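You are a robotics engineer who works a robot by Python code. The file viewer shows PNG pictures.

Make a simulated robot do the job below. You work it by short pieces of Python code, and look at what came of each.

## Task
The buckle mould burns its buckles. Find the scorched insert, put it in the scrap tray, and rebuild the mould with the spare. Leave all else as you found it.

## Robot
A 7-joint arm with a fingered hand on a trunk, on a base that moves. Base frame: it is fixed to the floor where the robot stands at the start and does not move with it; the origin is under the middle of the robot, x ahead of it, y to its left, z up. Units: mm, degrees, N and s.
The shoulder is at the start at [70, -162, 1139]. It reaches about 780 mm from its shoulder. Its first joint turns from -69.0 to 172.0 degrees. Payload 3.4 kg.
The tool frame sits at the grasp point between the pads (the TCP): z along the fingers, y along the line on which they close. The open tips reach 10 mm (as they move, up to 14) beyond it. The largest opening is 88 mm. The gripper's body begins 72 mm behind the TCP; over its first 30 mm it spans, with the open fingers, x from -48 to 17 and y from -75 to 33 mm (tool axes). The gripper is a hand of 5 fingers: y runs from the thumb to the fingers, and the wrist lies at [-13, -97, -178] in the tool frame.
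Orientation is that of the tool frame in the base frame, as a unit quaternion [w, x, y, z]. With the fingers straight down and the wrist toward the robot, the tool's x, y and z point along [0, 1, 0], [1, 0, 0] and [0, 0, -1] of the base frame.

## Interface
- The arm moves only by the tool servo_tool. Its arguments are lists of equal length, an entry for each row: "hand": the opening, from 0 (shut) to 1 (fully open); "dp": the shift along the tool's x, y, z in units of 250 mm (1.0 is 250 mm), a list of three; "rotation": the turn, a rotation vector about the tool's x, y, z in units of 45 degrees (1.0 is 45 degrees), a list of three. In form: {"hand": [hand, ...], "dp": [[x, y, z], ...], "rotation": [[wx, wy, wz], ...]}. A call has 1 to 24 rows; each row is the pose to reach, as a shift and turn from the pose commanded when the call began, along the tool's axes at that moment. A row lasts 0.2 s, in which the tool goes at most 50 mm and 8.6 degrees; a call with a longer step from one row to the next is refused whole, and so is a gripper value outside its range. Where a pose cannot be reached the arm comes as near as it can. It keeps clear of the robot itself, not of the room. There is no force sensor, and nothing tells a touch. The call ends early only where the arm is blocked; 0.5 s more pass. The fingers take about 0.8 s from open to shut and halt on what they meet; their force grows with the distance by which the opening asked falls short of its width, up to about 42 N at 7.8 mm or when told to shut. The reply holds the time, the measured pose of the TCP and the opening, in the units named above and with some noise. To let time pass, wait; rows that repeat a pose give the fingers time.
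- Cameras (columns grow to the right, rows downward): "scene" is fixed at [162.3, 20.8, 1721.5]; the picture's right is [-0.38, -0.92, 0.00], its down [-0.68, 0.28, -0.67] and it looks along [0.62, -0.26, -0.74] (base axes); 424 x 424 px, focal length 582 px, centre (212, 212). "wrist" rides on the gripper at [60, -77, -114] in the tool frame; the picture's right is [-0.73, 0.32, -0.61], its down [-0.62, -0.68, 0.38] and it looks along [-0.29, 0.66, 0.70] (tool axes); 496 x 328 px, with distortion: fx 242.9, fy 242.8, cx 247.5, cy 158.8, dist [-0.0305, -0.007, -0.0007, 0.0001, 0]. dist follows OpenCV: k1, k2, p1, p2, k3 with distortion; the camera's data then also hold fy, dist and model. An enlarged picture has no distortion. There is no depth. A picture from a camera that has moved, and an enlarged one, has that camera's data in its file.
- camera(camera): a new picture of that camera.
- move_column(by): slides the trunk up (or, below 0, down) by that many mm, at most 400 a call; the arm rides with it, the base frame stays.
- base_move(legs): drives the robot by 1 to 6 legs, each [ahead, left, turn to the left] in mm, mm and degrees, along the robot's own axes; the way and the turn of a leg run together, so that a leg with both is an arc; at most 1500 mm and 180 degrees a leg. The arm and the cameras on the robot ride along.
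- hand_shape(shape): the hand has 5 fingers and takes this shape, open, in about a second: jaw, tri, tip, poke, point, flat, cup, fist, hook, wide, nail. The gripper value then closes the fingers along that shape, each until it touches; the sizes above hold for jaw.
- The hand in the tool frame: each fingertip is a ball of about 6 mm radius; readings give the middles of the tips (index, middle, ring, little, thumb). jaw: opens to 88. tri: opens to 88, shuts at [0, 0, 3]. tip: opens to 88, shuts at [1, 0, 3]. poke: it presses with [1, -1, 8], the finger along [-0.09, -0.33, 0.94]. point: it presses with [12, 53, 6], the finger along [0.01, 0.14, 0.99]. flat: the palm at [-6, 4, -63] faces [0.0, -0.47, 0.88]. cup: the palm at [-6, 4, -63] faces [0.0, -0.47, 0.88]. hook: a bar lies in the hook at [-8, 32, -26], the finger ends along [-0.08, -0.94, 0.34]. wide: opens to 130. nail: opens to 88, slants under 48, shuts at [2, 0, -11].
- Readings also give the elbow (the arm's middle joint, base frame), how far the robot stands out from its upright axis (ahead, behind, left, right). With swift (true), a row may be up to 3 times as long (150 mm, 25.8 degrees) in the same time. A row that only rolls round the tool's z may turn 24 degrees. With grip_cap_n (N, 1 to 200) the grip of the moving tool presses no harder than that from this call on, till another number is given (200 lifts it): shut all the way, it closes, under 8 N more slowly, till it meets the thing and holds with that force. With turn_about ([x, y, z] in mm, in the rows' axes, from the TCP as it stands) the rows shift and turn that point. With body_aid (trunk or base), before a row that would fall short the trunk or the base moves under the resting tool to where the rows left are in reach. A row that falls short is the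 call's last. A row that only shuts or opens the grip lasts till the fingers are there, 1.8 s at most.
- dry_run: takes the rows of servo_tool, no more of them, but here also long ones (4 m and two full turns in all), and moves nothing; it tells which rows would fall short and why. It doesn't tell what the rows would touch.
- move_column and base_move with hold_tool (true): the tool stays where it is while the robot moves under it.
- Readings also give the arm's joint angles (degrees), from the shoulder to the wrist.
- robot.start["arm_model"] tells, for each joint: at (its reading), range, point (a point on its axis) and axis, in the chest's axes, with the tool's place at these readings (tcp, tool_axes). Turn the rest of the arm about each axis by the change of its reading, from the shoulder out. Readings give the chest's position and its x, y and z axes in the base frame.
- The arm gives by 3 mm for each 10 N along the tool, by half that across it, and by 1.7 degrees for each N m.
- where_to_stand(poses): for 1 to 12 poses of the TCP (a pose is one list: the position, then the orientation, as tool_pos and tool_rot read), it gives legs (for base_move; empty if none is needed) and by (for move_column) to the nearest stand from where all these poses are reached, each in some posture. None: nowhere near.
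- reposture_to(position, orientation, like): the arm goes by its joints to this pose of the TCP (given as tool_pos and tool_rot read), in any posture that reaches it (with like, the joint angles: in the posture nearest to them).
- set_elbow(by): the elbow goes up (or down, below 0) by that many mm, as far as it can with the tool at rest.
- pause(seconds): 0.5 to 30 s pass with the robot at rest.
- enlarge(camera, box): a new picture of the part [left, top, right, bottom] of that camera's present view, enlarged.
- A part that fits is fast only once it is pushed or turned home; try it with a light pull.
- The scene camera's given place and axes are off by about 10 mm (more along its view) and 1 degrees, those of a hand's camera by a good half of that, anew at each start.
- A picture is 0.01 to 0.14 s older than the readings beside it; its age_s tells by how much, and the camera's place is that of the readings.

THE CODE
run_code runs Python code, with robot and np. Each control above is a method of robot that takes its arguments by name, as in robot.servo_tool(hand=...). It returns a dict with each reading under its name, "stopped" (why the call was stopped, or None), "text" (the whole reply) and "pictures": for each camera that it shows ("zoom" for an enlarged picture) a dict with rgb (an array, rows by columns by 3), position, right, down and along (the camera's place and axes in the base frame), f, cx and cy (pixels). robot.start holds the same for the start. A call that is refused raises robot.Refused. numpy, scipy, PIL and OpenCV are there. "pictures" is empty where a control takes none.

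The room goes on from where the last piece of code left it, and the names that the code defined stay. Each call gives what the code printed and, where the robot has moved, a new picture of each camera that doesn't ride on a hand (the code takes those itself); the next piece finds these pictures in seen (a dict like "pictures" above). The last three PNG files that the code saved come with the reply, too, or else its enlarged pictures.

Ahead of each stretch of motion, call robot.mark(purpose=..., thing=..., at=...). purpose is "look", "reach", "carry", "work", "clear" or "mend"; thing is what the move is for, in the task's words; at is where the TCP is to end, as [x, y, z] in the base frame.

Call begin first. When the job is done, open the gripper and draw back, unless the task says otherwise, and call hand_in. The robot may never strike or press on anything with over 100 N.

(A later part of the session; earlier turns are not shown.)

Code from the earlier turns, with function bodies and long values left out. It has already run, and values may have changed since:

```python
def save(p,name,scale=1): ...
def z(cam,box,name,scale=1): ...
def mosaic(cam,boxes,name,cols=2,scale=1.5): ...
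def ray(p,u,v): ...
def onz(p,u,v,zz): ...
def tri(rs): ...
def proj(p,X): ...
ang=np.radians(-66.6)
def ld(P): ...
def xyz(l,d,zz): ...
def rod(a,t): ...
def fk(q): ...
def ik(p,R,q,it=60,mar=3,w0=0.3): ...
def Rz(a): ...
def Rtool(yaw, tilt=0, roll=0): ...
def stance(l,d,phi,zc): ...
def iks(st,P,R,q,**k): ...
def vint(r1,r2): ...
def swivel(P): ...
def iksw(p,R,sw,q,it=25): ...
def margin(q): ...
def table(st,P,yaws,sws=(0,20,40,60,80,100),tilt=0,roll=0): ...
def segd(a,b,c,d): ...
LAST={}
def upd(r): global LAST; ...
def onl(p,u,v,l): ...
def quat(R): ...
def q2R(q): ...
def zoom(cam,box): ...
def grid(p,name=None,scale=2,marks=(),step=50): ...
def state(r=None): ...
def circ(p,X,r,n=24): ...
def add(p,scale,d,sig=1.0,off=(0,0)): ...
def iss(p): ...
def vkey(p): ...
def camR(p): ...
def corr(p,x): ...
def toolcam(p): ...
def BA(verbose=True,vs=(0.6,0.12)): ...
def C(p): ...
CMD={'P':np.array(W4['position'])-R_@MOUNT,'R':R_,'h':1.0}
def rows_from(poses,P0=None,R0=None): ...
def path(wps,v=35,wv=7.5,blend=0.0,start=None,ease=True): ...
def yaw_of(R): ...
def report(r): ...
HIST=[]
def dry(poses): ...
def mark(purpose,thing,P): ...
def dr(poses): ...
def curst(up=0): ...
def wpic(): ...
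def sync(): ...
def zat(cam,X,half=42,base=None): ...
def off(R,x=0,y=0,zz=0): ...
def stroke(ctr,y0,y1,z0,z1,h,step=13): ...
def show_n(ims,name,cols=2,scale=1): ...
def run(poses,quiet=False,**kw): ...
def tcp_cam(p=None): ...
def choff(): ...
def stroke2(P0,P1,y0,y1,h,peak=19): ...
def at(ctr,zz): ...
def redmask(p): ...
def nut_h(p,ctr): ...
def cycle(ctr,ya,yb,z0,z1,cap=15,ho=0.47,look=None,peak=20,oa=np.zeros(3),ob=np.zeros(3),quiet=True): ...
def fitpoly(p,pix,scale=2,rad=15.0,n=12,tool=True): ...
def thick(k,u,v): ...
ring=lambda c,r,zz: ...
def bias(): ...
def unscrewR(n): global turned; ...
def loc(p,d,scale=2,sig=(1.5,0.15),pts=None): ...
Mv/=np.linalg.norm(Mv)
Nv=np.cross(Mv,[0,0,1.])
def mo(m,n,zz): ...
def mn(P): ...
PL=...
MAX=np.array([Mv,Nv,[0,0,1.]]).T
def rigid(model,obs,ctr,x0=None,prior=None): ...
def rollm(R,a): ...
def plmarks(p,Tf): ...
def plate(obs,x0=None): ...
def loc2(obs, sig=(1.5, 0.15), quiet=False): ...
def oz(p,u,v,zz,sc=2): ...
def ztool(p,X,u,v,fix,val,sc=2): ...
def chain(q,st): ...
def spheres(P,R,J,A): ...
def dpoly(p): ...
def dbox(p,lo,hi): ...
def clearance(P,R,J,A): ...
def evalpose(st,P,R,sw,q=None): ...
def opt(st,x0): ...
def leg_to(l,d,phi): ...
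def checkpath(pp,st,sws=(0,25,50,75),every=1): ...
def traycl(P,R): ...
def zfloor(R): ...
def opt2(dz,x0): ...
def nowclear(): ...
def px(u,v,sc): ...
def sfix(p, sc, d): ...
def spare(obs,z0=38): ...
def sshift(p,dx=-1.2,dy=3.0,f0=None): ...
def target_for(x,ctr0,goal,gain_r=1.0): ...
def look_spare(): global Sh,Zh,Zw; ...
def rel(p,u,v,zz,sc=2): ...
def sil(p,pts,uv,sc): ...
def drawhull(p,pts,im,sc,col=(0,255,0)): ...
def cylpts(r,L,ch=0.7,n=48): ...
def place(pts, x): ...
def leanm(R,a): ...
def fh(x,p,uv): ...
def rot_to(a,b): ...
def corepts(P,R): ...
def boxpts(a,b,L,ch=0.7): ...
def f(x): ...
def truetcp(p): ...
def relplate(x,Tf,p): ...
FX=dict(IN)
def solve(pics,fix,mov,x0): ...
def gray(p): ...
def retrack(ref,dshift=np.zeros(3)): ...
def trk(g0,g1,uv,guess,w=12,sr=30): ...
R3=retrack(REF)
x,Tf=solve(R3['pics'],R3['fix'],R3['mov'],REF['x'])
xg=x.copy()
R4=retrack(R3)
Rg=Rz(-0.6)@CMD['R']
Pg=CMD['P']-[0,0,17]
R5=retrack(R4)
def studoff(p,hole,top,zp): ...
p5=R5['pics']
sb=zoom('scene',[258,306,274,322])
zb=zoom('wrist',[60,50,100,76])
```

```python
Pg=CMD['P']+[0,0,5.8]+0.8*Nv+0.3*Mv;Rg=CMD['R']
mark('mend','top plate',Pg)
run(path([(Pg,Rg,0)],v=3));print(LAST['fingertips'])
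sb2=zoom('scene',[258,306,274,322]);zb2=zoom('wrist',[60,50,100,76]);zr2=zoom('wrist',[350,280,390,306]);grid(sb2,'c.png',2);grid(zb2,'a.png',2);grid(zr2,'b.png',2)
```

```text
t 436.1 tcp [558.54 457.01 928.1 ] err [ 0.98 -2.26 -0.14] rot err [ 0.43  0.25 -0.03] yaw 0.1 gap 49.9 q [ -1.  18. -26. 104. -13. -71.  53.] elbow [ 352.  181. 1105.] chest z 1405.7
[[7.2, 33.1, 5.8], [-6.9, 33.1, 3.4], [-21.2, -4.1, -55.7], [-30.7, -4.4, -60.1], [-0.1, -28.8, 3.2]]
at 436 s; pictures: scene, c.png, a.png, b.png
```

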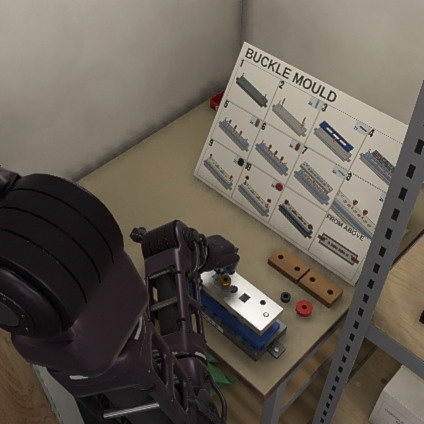

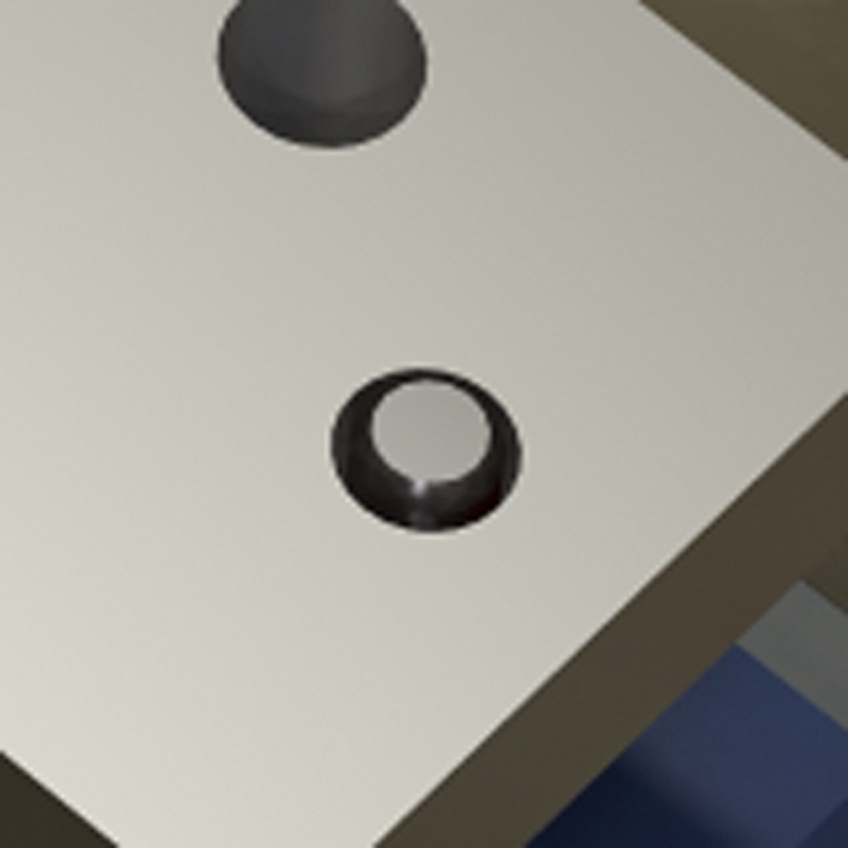

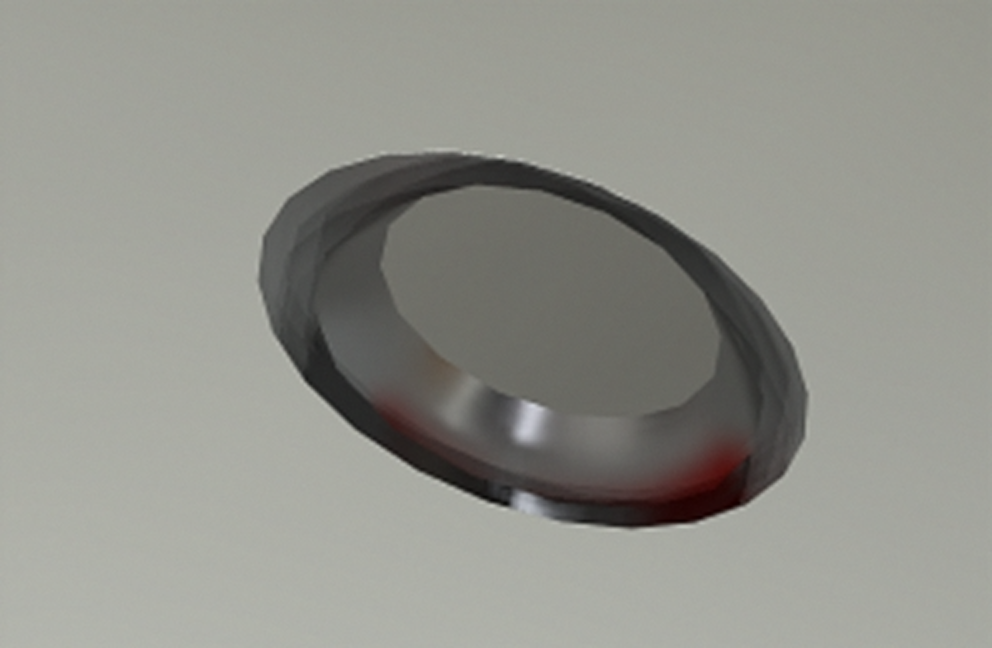

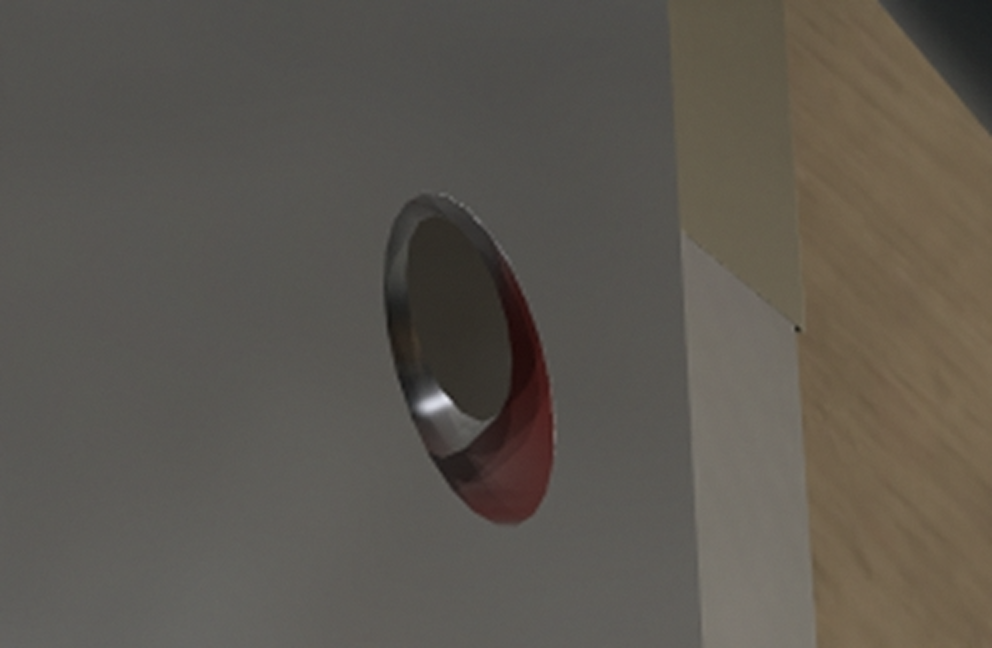

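```python
P0=CMD['P'].copy();Pg=P0-[0,0,1.6]+1.1*Nv+0.3*Mv
mark('mend','top plate',Pg)
run([(P0+0.5*Nv+0.2*Mv-[0,0,0.3],Rg,0),(P0+0.9*Nv+0.3*Mv-[0,0,0.9],Rg,0),(Pg,Rg,0)]);print(LAST['fingertips'])
sb2=zoom('scene',[258,306,274,322]);zb2=zoom('wrist',[60,50,100,76]);zr2=zoom('wrist',[350,280,390,306]);grid(sb2,'c.png',2);grid(zb2,'a.png',2)
```

```text
t 437.2 tcp [557.44 459.04 926.6 ] err [-0.4  -1.33 -0.04] rot err [ 0.43  0.25 -0.03] yaw 0.1 gap 49.8 q [ -0.  18. -26. 104. -13. -71.  54.] elbow [ 351.  181. 1110.] chest z 1405.8
[[7.2, 33.1, 5.8], [-6.9, 33.1, 3.4], [-21.2, -4.1, -55.7], [-30.7, -4.4, -60.1], [-0.1, -28.8, 3.2]]
at 437 s; pictures: scene, c.png, a.png
```

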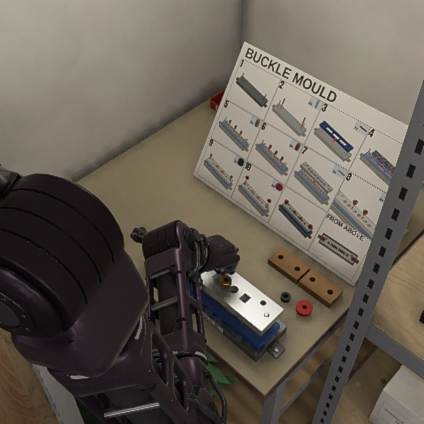

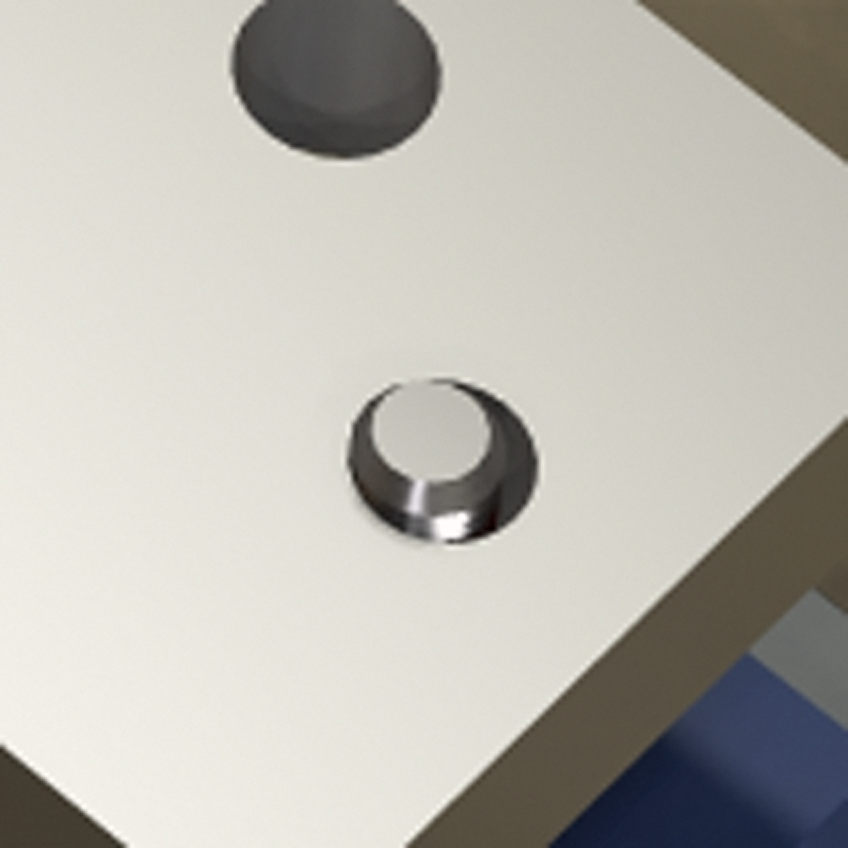

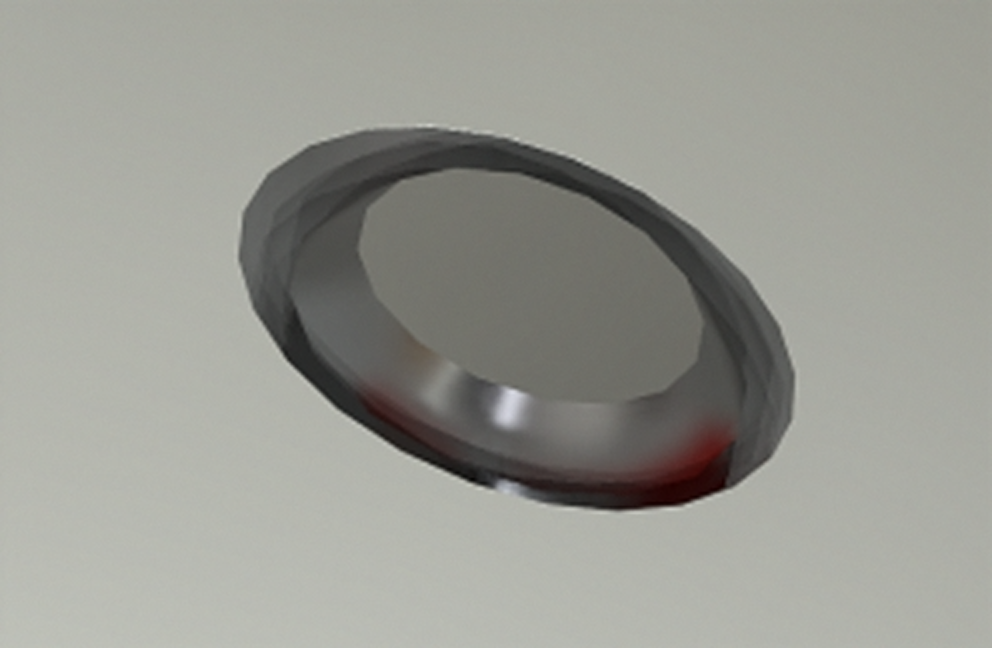

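```python
grid(zr2,'b.png',2)
def off(p,hole,top,dz,zt=931.0):
    return (oz(p,*top,zt)-oz(p,*hole,zt-dz))[:2].round(2)
for dz in(-0.5,0,0.5): print('left',dz,off(zb2,(517,319),(531,285),dz),'before',off(zb,(553,316),(573,278),dz))
for dz in(0,1,1.5,2): print('right',dz,off(sb2,(443,461),(431,431),dz),'before',off(sb,(426,450),(431,431),dz))
```

```text
left -0.5 [0.74 1.3 ] before [0.77 1.53]
left 0 [0.48 0.92] before [0.51 1.14]
left 0.5 [0.22 0.54] before [0.25 0.75]
right 0 [1.58 0.92] before [0.55 1.03]
right 1 [1.23 0.39] before [0.19 0.5 ]
right 1.5 [1.05 0.13] before [0.02 0.24]
right 2 [ 0.88 -0.14] before [-0.16 -0.03]
at 437 s; pictures: b.png
```

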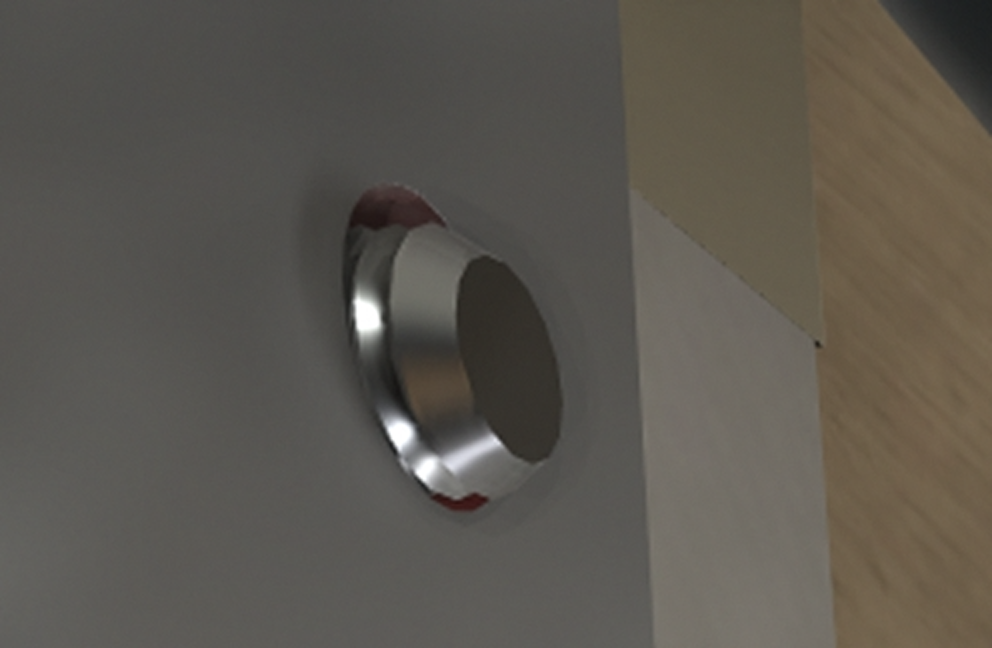

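```python
P0=CMD['P'].copy();R0=CMD['R'].copy();Pg=P0-[0,0,1.0]+0.6*Nv+0.3*Mv;Rg=Rz(-0.7)@R0
mark('mend','top plate',Pg)
run([(P0+0.4*Nv+0.2*Mv,Rz(-0.4)@R0,0),(Pg+[0,0,0.6],Rg,0),(Pg,Rg,0)]);print(LAST['fingertips'])
sb2=zoom('scene',[258,306,274,322]);zb2=zoom('wrist',[60,50,100,76]);zr2=zoom('wrist',[350,280,390,306]);show_n([zb2,zr2],'a.png',2,1);grid(sb2,'c.png',1)
```

```text
t 438.1 tcp [557.5  459.39 926.6 ] err [-0.63 -1.58  0.96] rot err [ 0.31  0.24 -0.14] yaw -0.7 gap 49.8 q [ -0.  18. -26. 104. -14. -71.  54.] elbow [ 357.  182. 1110.] chest z 1405.8
[[6.7, 33.2, 4.9], [-6.9, 33.1, 3.4], [-21.2, -4.1, -55.7], [-30.7, -4.4, -60.1], [-0.1, -28.8, 3.2]]
at 438 s; pictures: scene, a.png, c.png
```

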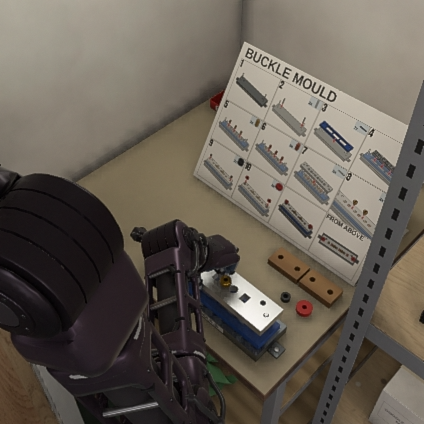

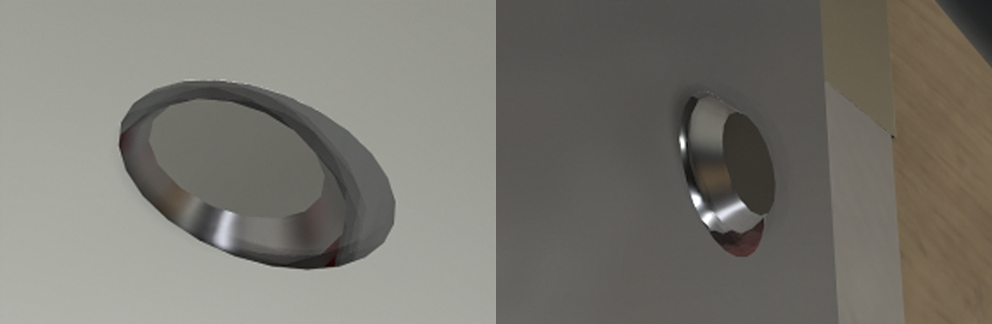

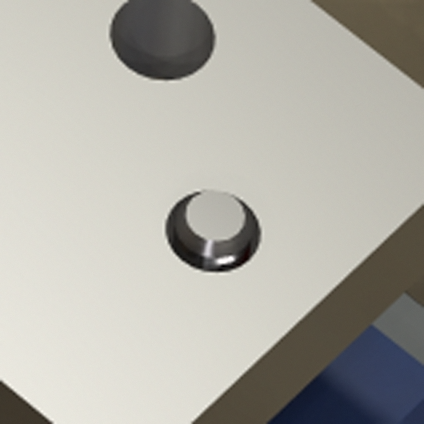

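```python
grid(zb2,'a.png',2);grid(zr2,'b.png',2);grid(sb2,'c.png',2)
for dz in(-0.5,0,0.5): print('left',dz,off(zb2,(515,348),(476,316),dz))
for dz in(1.5,2,2.5,3): print('right',dz,off(sb2,(427,461),(431,431),dz),off(zr2,(2*(726-496),2*176),(2*(749-496),2*163),dz))
```

```text
left -0.5 [1.15 0.41]
left 0 [0.9  0.02]
left 0.5 [ 0.65 -0.36]
right 1.5 [0.47 0.69] [-0.22  0.9 ]
right 2 [0.3  0.43] [0.62 0.52]
right 2.5 [0.12 0.17] [1.45 0.15]
right 3 [-0.06 -0.1 ] [ 2.29 -0.22]
at 438 s; pictures: a.png, b.png, c.png
```

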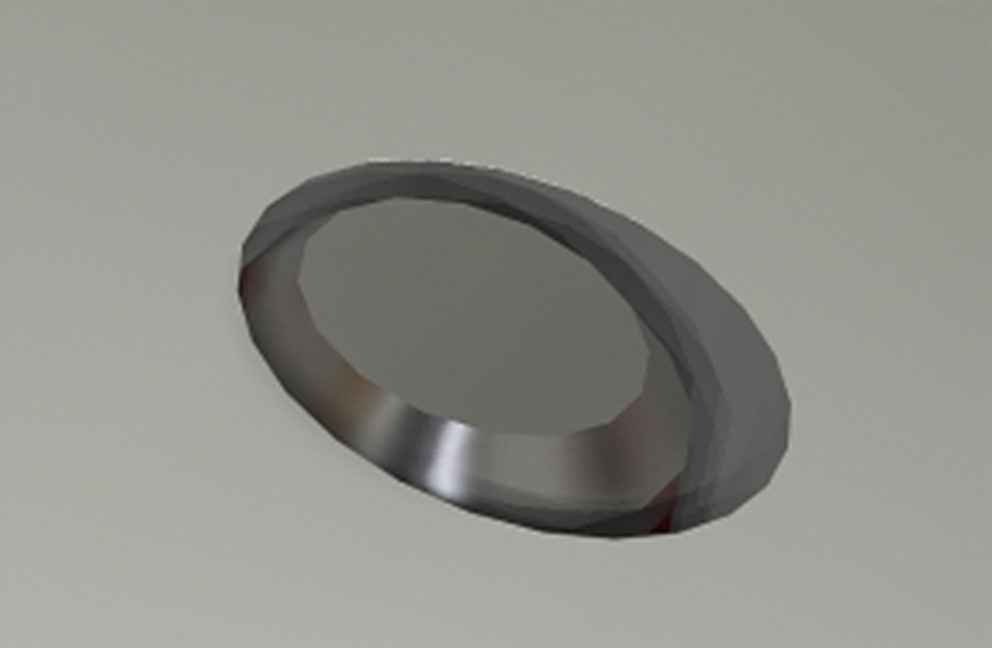

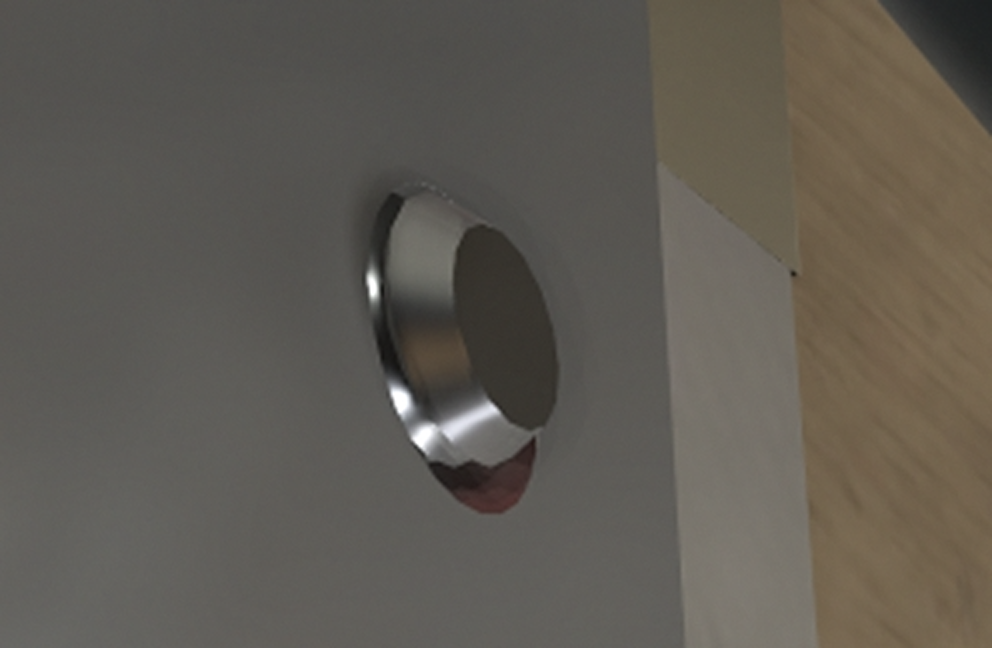

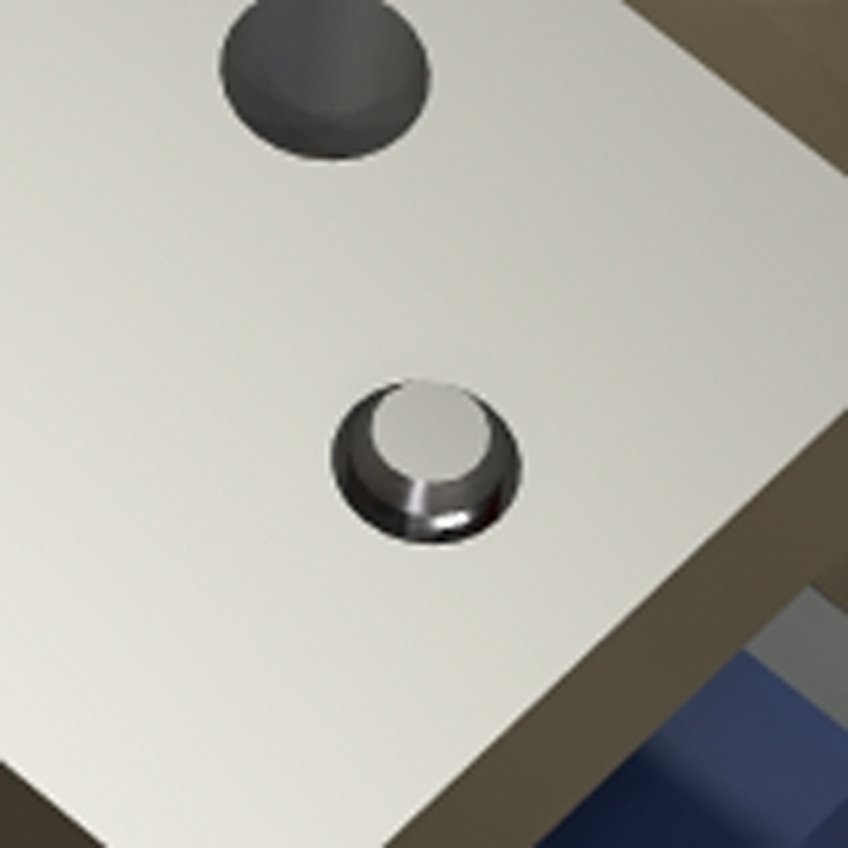

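```python
P0=CMD['P'].copy();R0=CMD['R'].copy();Pg=P0-[0,0,5.0]+0.25*Mv-0.2*Nv;Rg=Rz(0.35)@R0
mark('carry','top plate',Pg)
run([(P0+0.2*Mv-[0,0,0.5],Rg,0),(Pg+[0,0,3],Rg,0),(Pg+[0,0,1.5],Rg,0),(Pg,Rg,0)]);print(LAST['fingertips'])
sb2=zoom('scene',[258,306,274,322]);zb2=zoom('wrist',[55,42,110,78]);zr2=zoom('wrist',[350,280,390,306]);show_n([zb2,zr2],'a.png',2,1);grid(sb2,'c.png',1)
```

```text
t 439.1 tcp [557.96 459.59 921.7 ] err [-0.42 -1.18  1.06] rot err [ 0.32  0.24 -0.38] yaw -0.6 gap 49.5 q [ -0.  18. -26. 102. -14. -70.  54.] elbow [ 356.  183. 1110.] chest z 1405.8
[[6.7, 33.2, 4.9], [-6.9, 33.1, 3.4], [-21.2, -4.1, -55.7], [-30.7, -4.4, -60.1], [-0.1, -28.8, 3.2]]
at 439 s; pictures: scene, a.png, c.png
```

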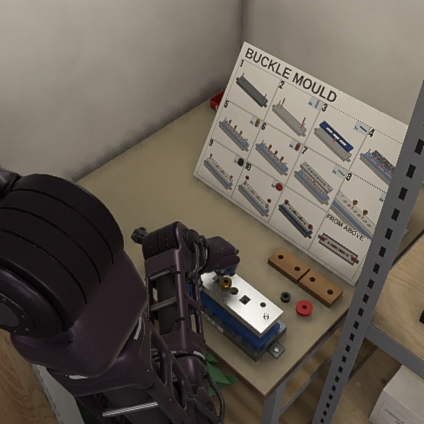

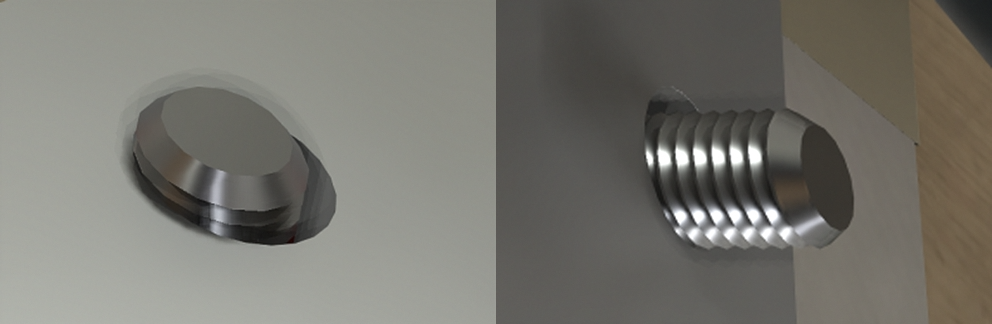

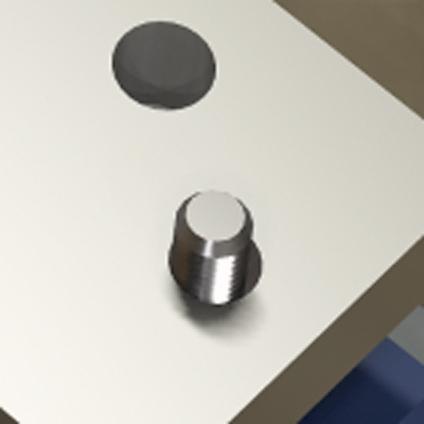

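```python
P0=CMD['P'].copy();R0=CMD['R'].copy();Pg=P0-[0,0,5.5]+0.2*Mv-0.55*Nv;Rg=rollm(Rz(0.15)@R0,-1.3)
mark('carry','top plate',Pg)
run([(P0-0.4*Nv+0.1*Mv-[0,0,0.8],rollm(R0,-0.5),0),(Pg+[0,0,3.2],Rg,0),(Pg+[0,0,1.5],Rg,0),(Pg,Rg,0)]);print(LAST['fingertips'])
def ends():
    a=zoom('wrist',[45,15,155,95]);b=zoom('wrist',[335,255,415,315]);c=zoom('scene',[250,298,280,328]);show_n([a,b],'a.png',2,1);grid(c,'c.png',1);return a,b,c
e1=ends()
```

```text
t 440.2 tcp [559.12 459.44 916.5 ] err [ 0.53 -0.79  1.36] rot err [ 0.19  0.34 -0.31] yaw -0.3 gap 49.5 q [ -0.  17. -27. 101. -16. -70.  54.] elbow [ 358.  181. 1106.] chest z 1405.8
[[6.7, 33.2, 4.9], [-6.9, 33.1, 3.4], [-21.2, -4.1, -55.7], [-30.7, -4.4, -60.1], [-0.1, -28.8, 3.2]]
at 440 s; pictures: scene, a.png, c.png
```

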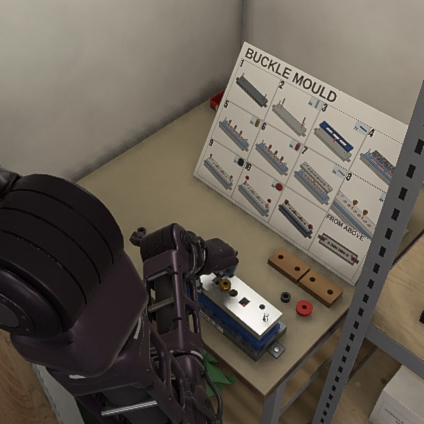

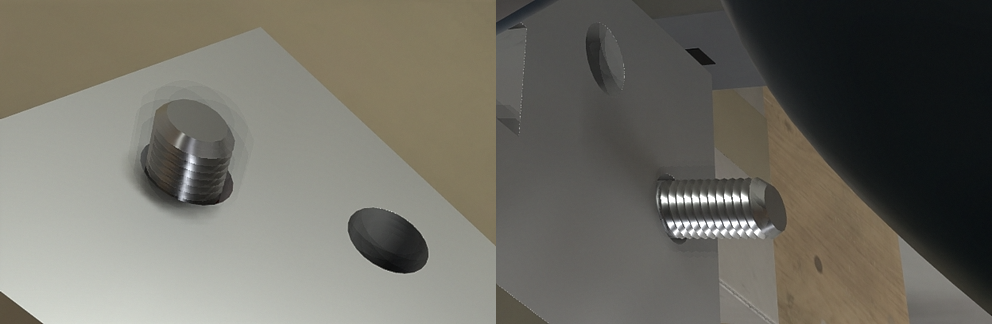

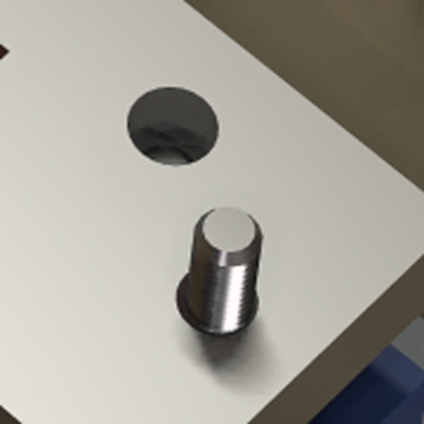

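```python
a=zoom('wrist',[62,36,112,70]);b=zoom('wrist',[350,276,400,309]);c=zoom('scene',[256,308,276,328]);grid(a,'a.png',2);grid(b,'b.png',2);grid(c,'c.png',2)
```

```text
at 440 s; pictures: a.png, b.png, c.png
```

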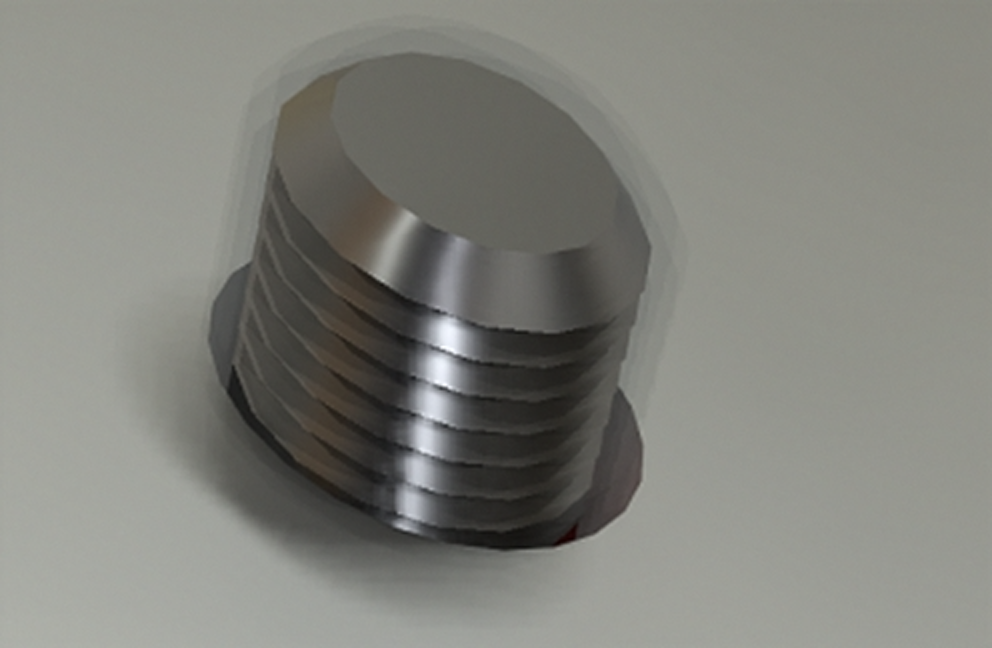

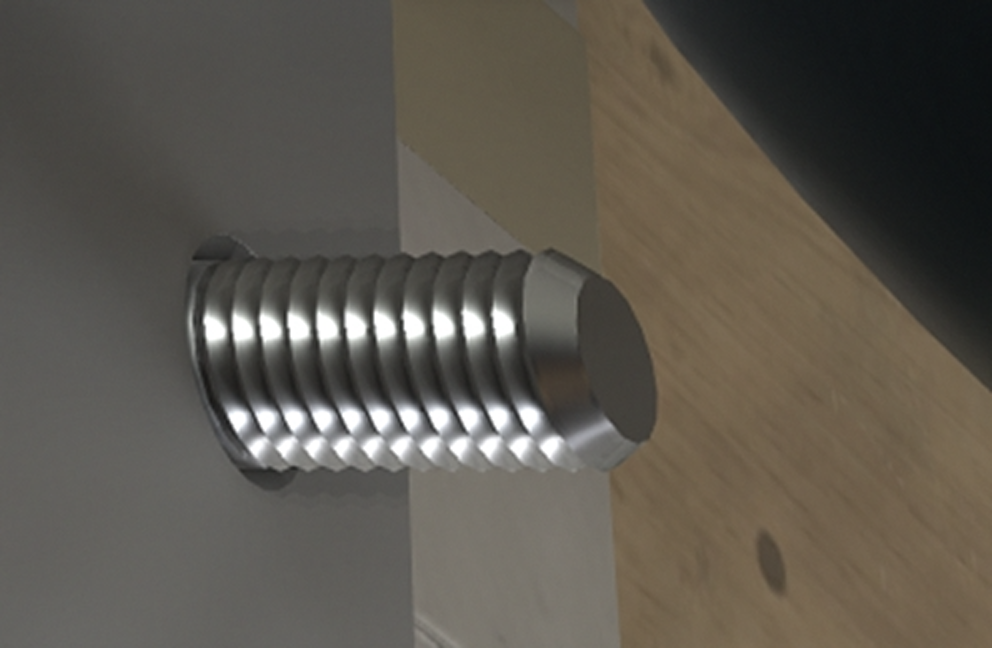

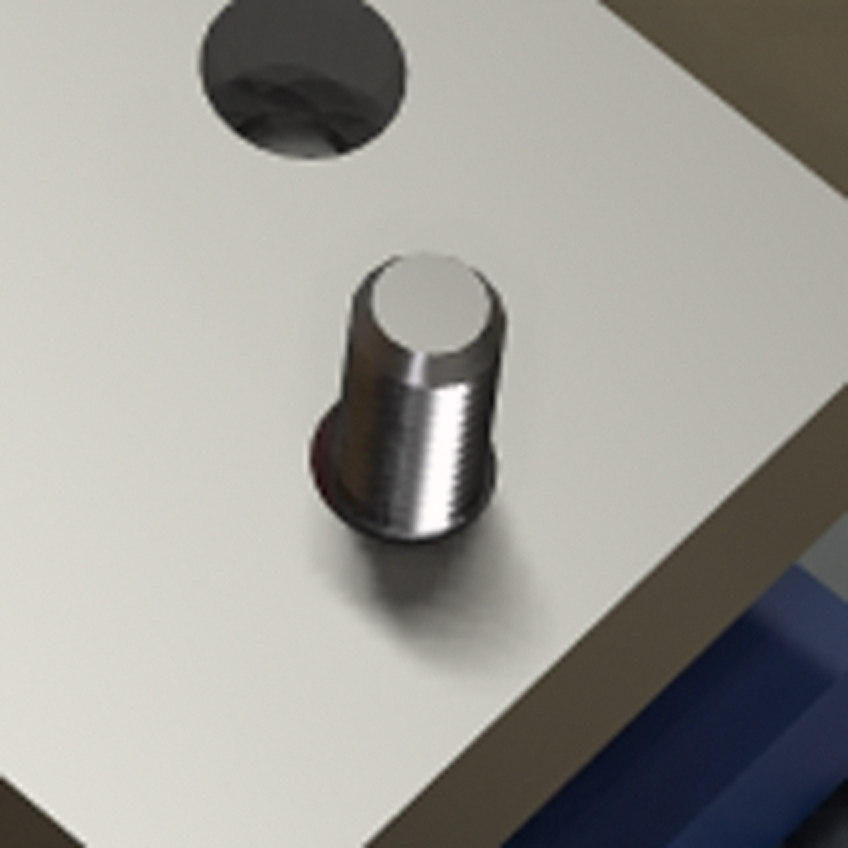

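```python
P0=CMD['P'].copy();R0=CMD['R'].copy();Pg=P0-[0,0,5.0]-0.35*Mv-0.25*Nv;Rg=rollm(Rz(0.25)@R0,-0.7)
mark('carry','top plate',Pg)
run([(at(Pg,P0[2]-0.5),Rg,0),(Pg+[0,0,3.0],Rg,0),(Pg+[0,0,1.5],Rg,0),(Pg,Rg,0)]);print(LAST['fingertips'])
def ends():
    a=zoom('wrist',[45,5,155,85]);b=zoom('wrist',[335,255,425,318]);c=zoom('scene',[250,302,280,332]);show_n([a,b],'a.png',2,1);grid(c,'c.png',1);return a,b,c
e1=ends()
```

```text
t 441.4 tcp [558.58 458.66 911.5 ] err [ 0.34 -1.31  1.36] rot err [ 0.24  0.23 -0.1 ] yaw 0.2 gap 49.5 q [  0.  17. -27. 100. -16. -69.  54.] elbow [ 360.  181. 1107.] chest z 1405.4
[[6.7, 33.2, 4.9], [-6.9, 33.1, 3.4], [-21.2, -4.1, -55.7], [-30.7, -4.4, -60.1], [-0.1, -28.8, 3.2]]
at 441 s; pictures: scene, a.png, c.png
```

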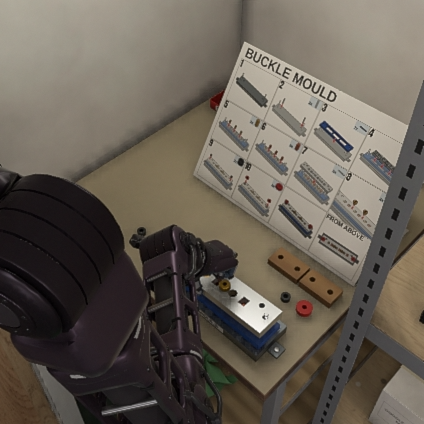

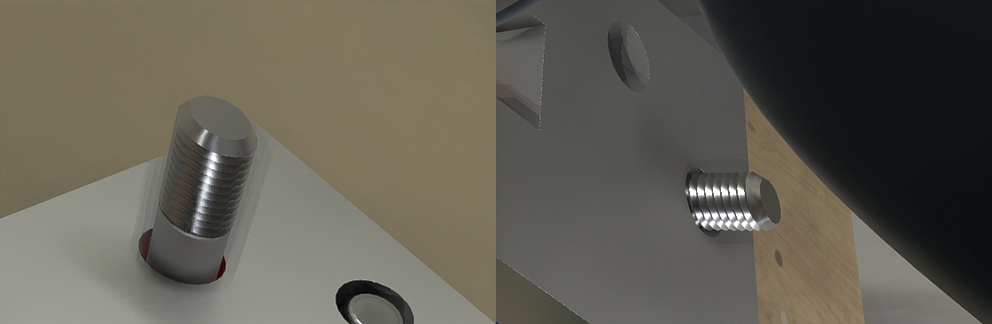

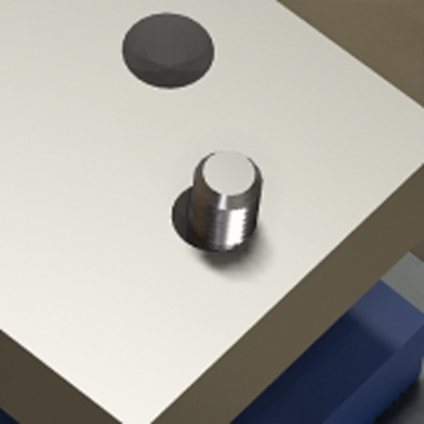

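```python
P0=CMD['P'].copy();R0=CMD['R'].copy();Pg=P0-[0,0,4.0]-0.3*Mv+0.15*Nv;Rg=rollm(R0,2.0)
mark('carry','top plate',Pg)
run([(P0-0.3*Mv,rollm(R0,0.8),0),(at(Pg,P0[2]-1.0),rollm(R0,1.5),0),(Pg+[0,0,1.6],Rg,0),(Pg,Rg,0)]);print(LAST['fingertips'])
e1=ends()
```

```text
t 442.6 tcp [558.87 459.01 907.3 ] err [ 0.93 -1.11  1.16] rot err [0.37 0.   0.03] yaw 0.3 gap 49.5 q [ -1.  17. -27. 100. -15. -67.  54.] elbow [ 357.  180. 1108.] chest z 1406.6
[[6.7, 33.2, 4.9], [-6.9, 33.1, 3.4], [-21.2, -4.1, -55.7], [-30.7, -4.4, -60.1], [-0.1, -28.8, 3.2]]
at 443 s; pictures: scene, a.png, c.png
```

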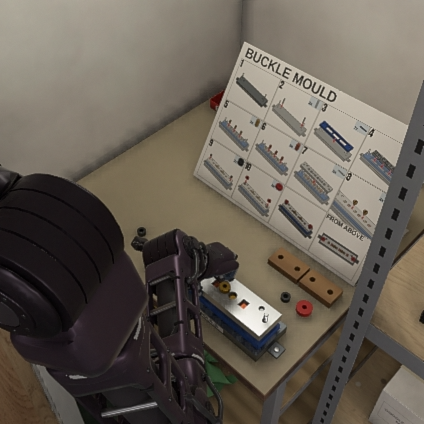

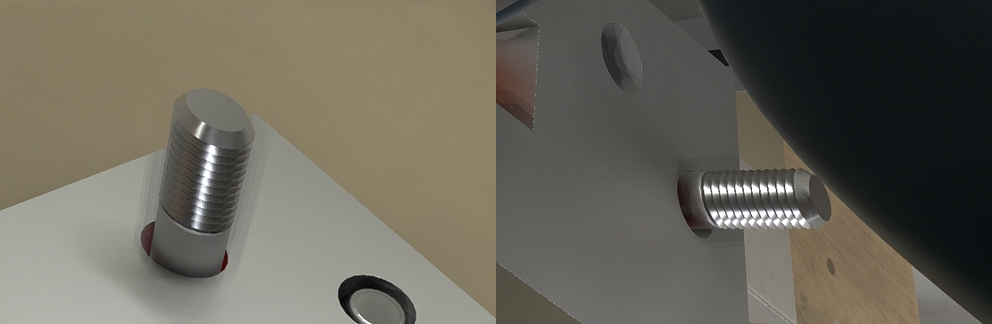

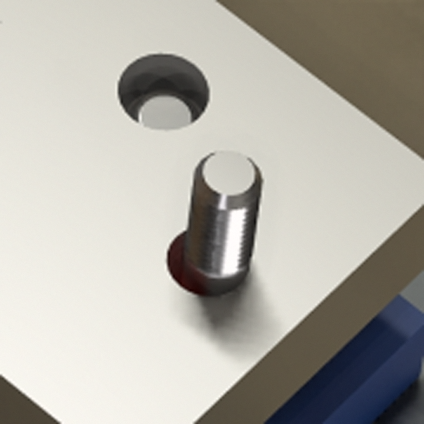

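```python
P0=CMD['P'].copy();R0=CMD['R'].copy();Pg=P0-[0,0,6.8]-0.2*Mv+0.3*Nv;Rg=rollm(Rz(0.15)@R0,0.4)
mark('work','top plate',Pg)
run(path([(Pg,Rg,0)],v=2.2));print(LAST['fingertips'])
e1=ends();g18=wpic();grid(g18,'b.png',2)
```

```text
t 443.7 tcp [560.09 459.21 903.4 ] err [ 2.35 -1.21  4.06] rot err [-0.08  0.09 -0.  ] yaw 0.4 gap 49.5 q [ -1.  17. -26.  99. -15. -65.  55.] elbow [ 357.  182. 1107.] chest z 1406.6
[[6.7, 33.2, 4.9], [-6.9, 33.1, 3.4], [-21.2, -4.1, -55.7], [-30.7, -4.4, -60.1], [-0.1, -28.8, 3.2]]
at 444 s; pictures: scene, a.png, c.png, b.png
```

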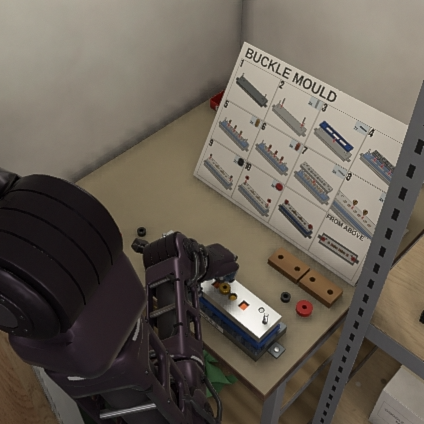

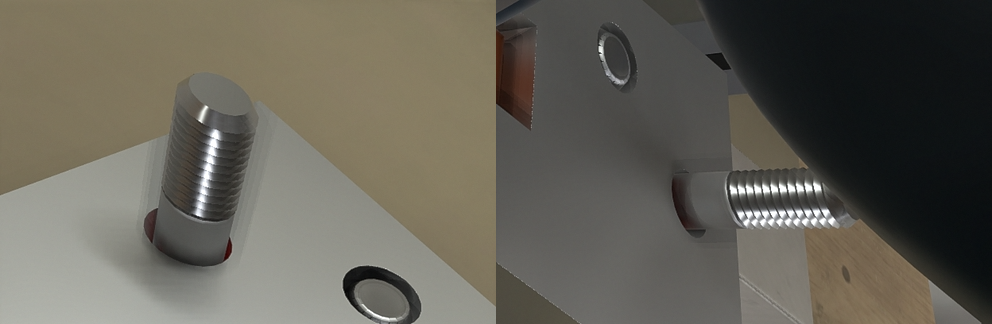

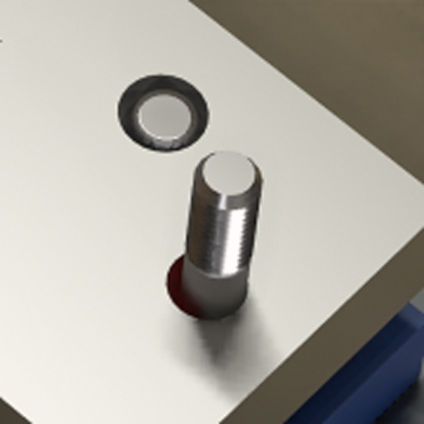

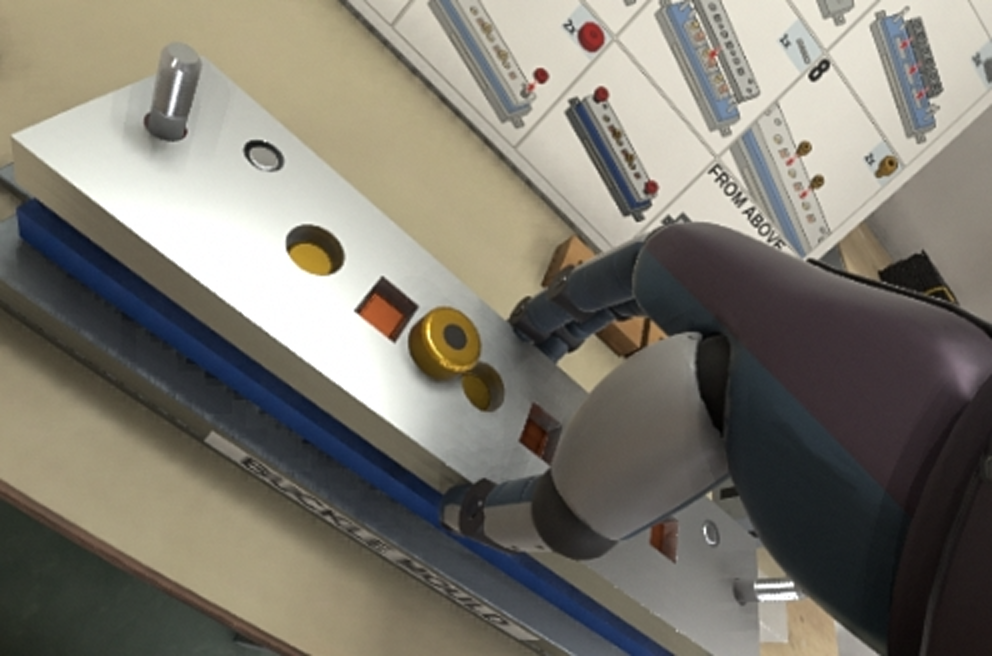

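```python
sa=zoom('scene',[235,290,295,350]);grid(sa,'c.png',2)
def yawof(R): return np.degrees(np.arctan2(R[1,1],R[0,1])-ang)
prev=None
for c,r in HIST:
    if r['t']<260 and c['P'][2]<875:
        print(r['t'],r['shape'],'cmd',ld(c['P']).round(1),'yaw %.1f'%yawof(c['R']),'tilt %.1f'%np.degrees(np.arccos(-c['R'][2,2])),'h',round(c['h'],2),'tcp',ld(np.array(r['tool_pos'])).round(1),'gap',r['finger_gap'],'q',np.round(r['joint angles']))
```

```text
code178:6: RuntimeWarning: invalid value encountered in arccos
  print(r['t'],r['shape'],'cmd',ld(c['P']).round(1),'yaw %.1f'%yawof(c['R']),'tilt %.1f'%np.degrees(np.arccos(-c['R'][2,2])),'h',round(c['h'],2),'tcp',ld(np.array(r['tool_pos'])).round(1),'gap',r['finger_gap'],'q',np.round(r['joint angles']))
112.8 tri cmd [790.  432.  861.8] yaw 65.0 tilt nan h 0.0 tcp [788.5 431.7 862.8] gap 20.3 q [ 38.   0. -74.  47.  37. -28.   5.]
114.4 tri cmd [790.  432.  861.8] yaw 65.0 tilt nan h 0.47 tcp [789.5 431.7 861.1] gap 41.3 q [ 38.   0. -74.  47.  37. -28.   5.]
125.7 tri cmd [763.  478.  859.9] yaw 45.0 tilt 0.0 h 0.0 tcp [761.4 478.5 861.5] gap 8.8 q [ 36.  -0. -65.  44.  16. -32.  30.]
127.2 tri cmd [763.  478.  859.9] yaw 45.0 tilt 0.0 h 0.34 tcp [761.1 478.5 861.2] gap 32.6 q [ 36.  -0. -65.  44.  17. -32.  30.]
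246.7 tri cmd [424.  552.  868.5] yaw -12.0 tilt nan h 0.0 tcp [424.5 552.2 869.2] gap 20.5 q [ 11.  25. -23.  73.  -3. -52.  56.]
257.4 tri cmd [458.  552.  860.1] yaw -10.0 tilt 0.0 h 0.0 tcp [458.3 552.  860.1] gap 8.3 q [ 14.  21. -24.  70.  -6. -51.  56.]
258.8 tri cmd [458.  552.  860.1] yaw -10.0 tilt 0.0 h 0.31 tcp [458.  551.8 860. ] gap 27.6 q [ 14.  21. -24.  70.  -6. -51.  56.]
at 444 s; pictures: c.png
```

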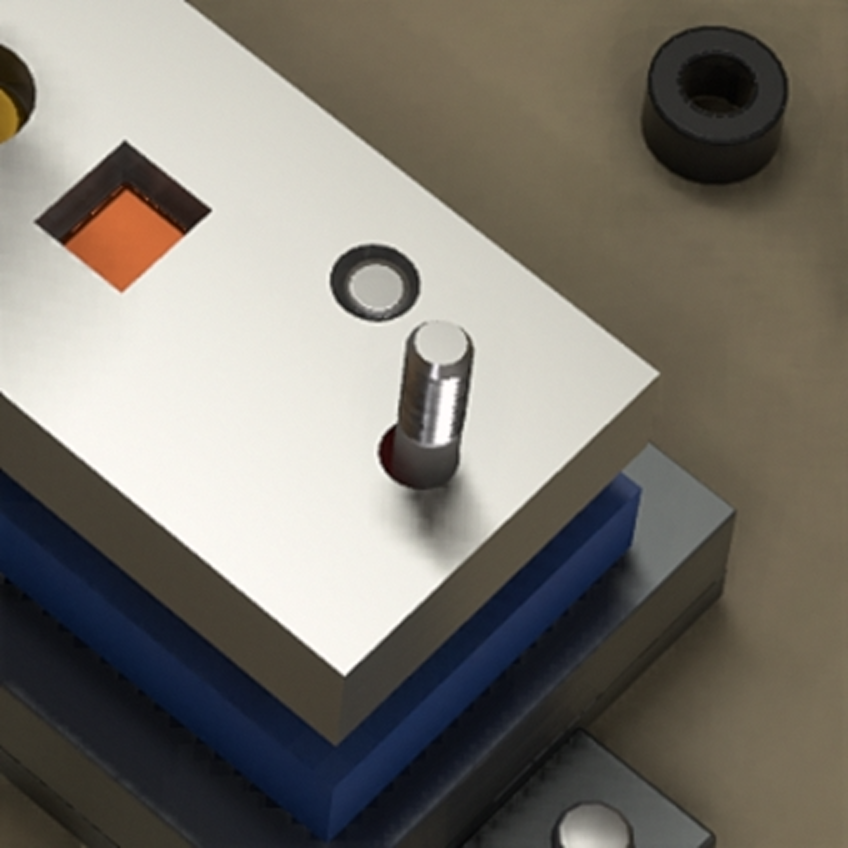

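```python
sfix(sa,2,[(FX['blFR'],331,784),(FX['blBR'],640,488),(FX['baBR'],735,511)])
for k,uv in {'plFR':(343,675),'plBR':(659,374),'dowR':(375,282),'hR':(419,456),'s3FR':(121,292)}.items(): print(k,oz(sa,*uv,906.7)[:2].round(1),mn(PL[k])[:2].round(1))
print('stud',oz(sa,441,342,930.8).round(1))
SPR=mo(*oz(sa,717,85,859.5));print('spacer',ld(SPR),mn(SPR))
CH0=np.array(LAST['chest position'])
RSP=Rtool(-10);Gs=at(SPR,860.3)
P0=CMD['P'].copy();R0=CMD['R'].copy();P1=P0+[0,0,3]
pp=path([(P1+[0,0,38],R0,0.76,20),(at(P1+0.5*(Gs-P1),945),Rtool(-5),0.5),(Gs+[0,0,30],RSP,0.36),(Gs+[0,0,14],RSP,0.36,12)],v=35,blend=0.6,start=(P1,R0,0.76))
print(dr(pp));checkpath(pp,curst(),sws=(25,50),every=3)
```

```text
scene fix [-0.79  2.85] res 2.93
plFR [-133.2  -28.2] [-134.4  -28.2]
plBR [-133.6   28. ] [-134.7   28. ]
dowR [-101.4   14.2] [-102.4   14.1]
hR [-120.6   -0.2] [-121.1    0. ]
s3FR [-80.7  -7.8] [-81.8  -8.1]
stud [-120.9    0.7  930.8]
spacer [459.77 552.89 859.5 ] [-96.05  92.1  859.5 ]
every row is in reach
 sw 25 (np.float64(-12.5), ('hand', 'mould'), 0) joint margin 9
 sw 50 (np.float64(-12.5), ('hand', 'mould'), 0) joint margin 7
at 444 s; pictures: scene
```

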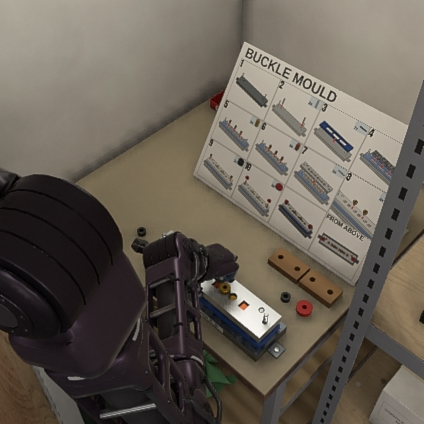

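```python
mark('clear','top plate',P1+[0,0,38])
run([(P1,R0,0.0),(P1,R0,0.76)],quiet=True)
mark('reach','right spacer',Gs)
run(pp)
za=zoom('wrist',[180,165,290,250]);grid(za,'a.png',2);g19=wpic();grid(g19,'b.png',2)
```

```text
t 447.6 tcp [459.9  550.74 873.5 ] err [ 0.12 -2.15 -0.8 ] rot err [ 0.15  0.29 -0.19] yaw -10.2 gap 31.4 q [  8.  23. -18.  78.  -5. -55.  55.] elbow [ 344.  233. 1125.] chest z 1405.3
at 448 s; pictures: scene, a.png, b.png
```

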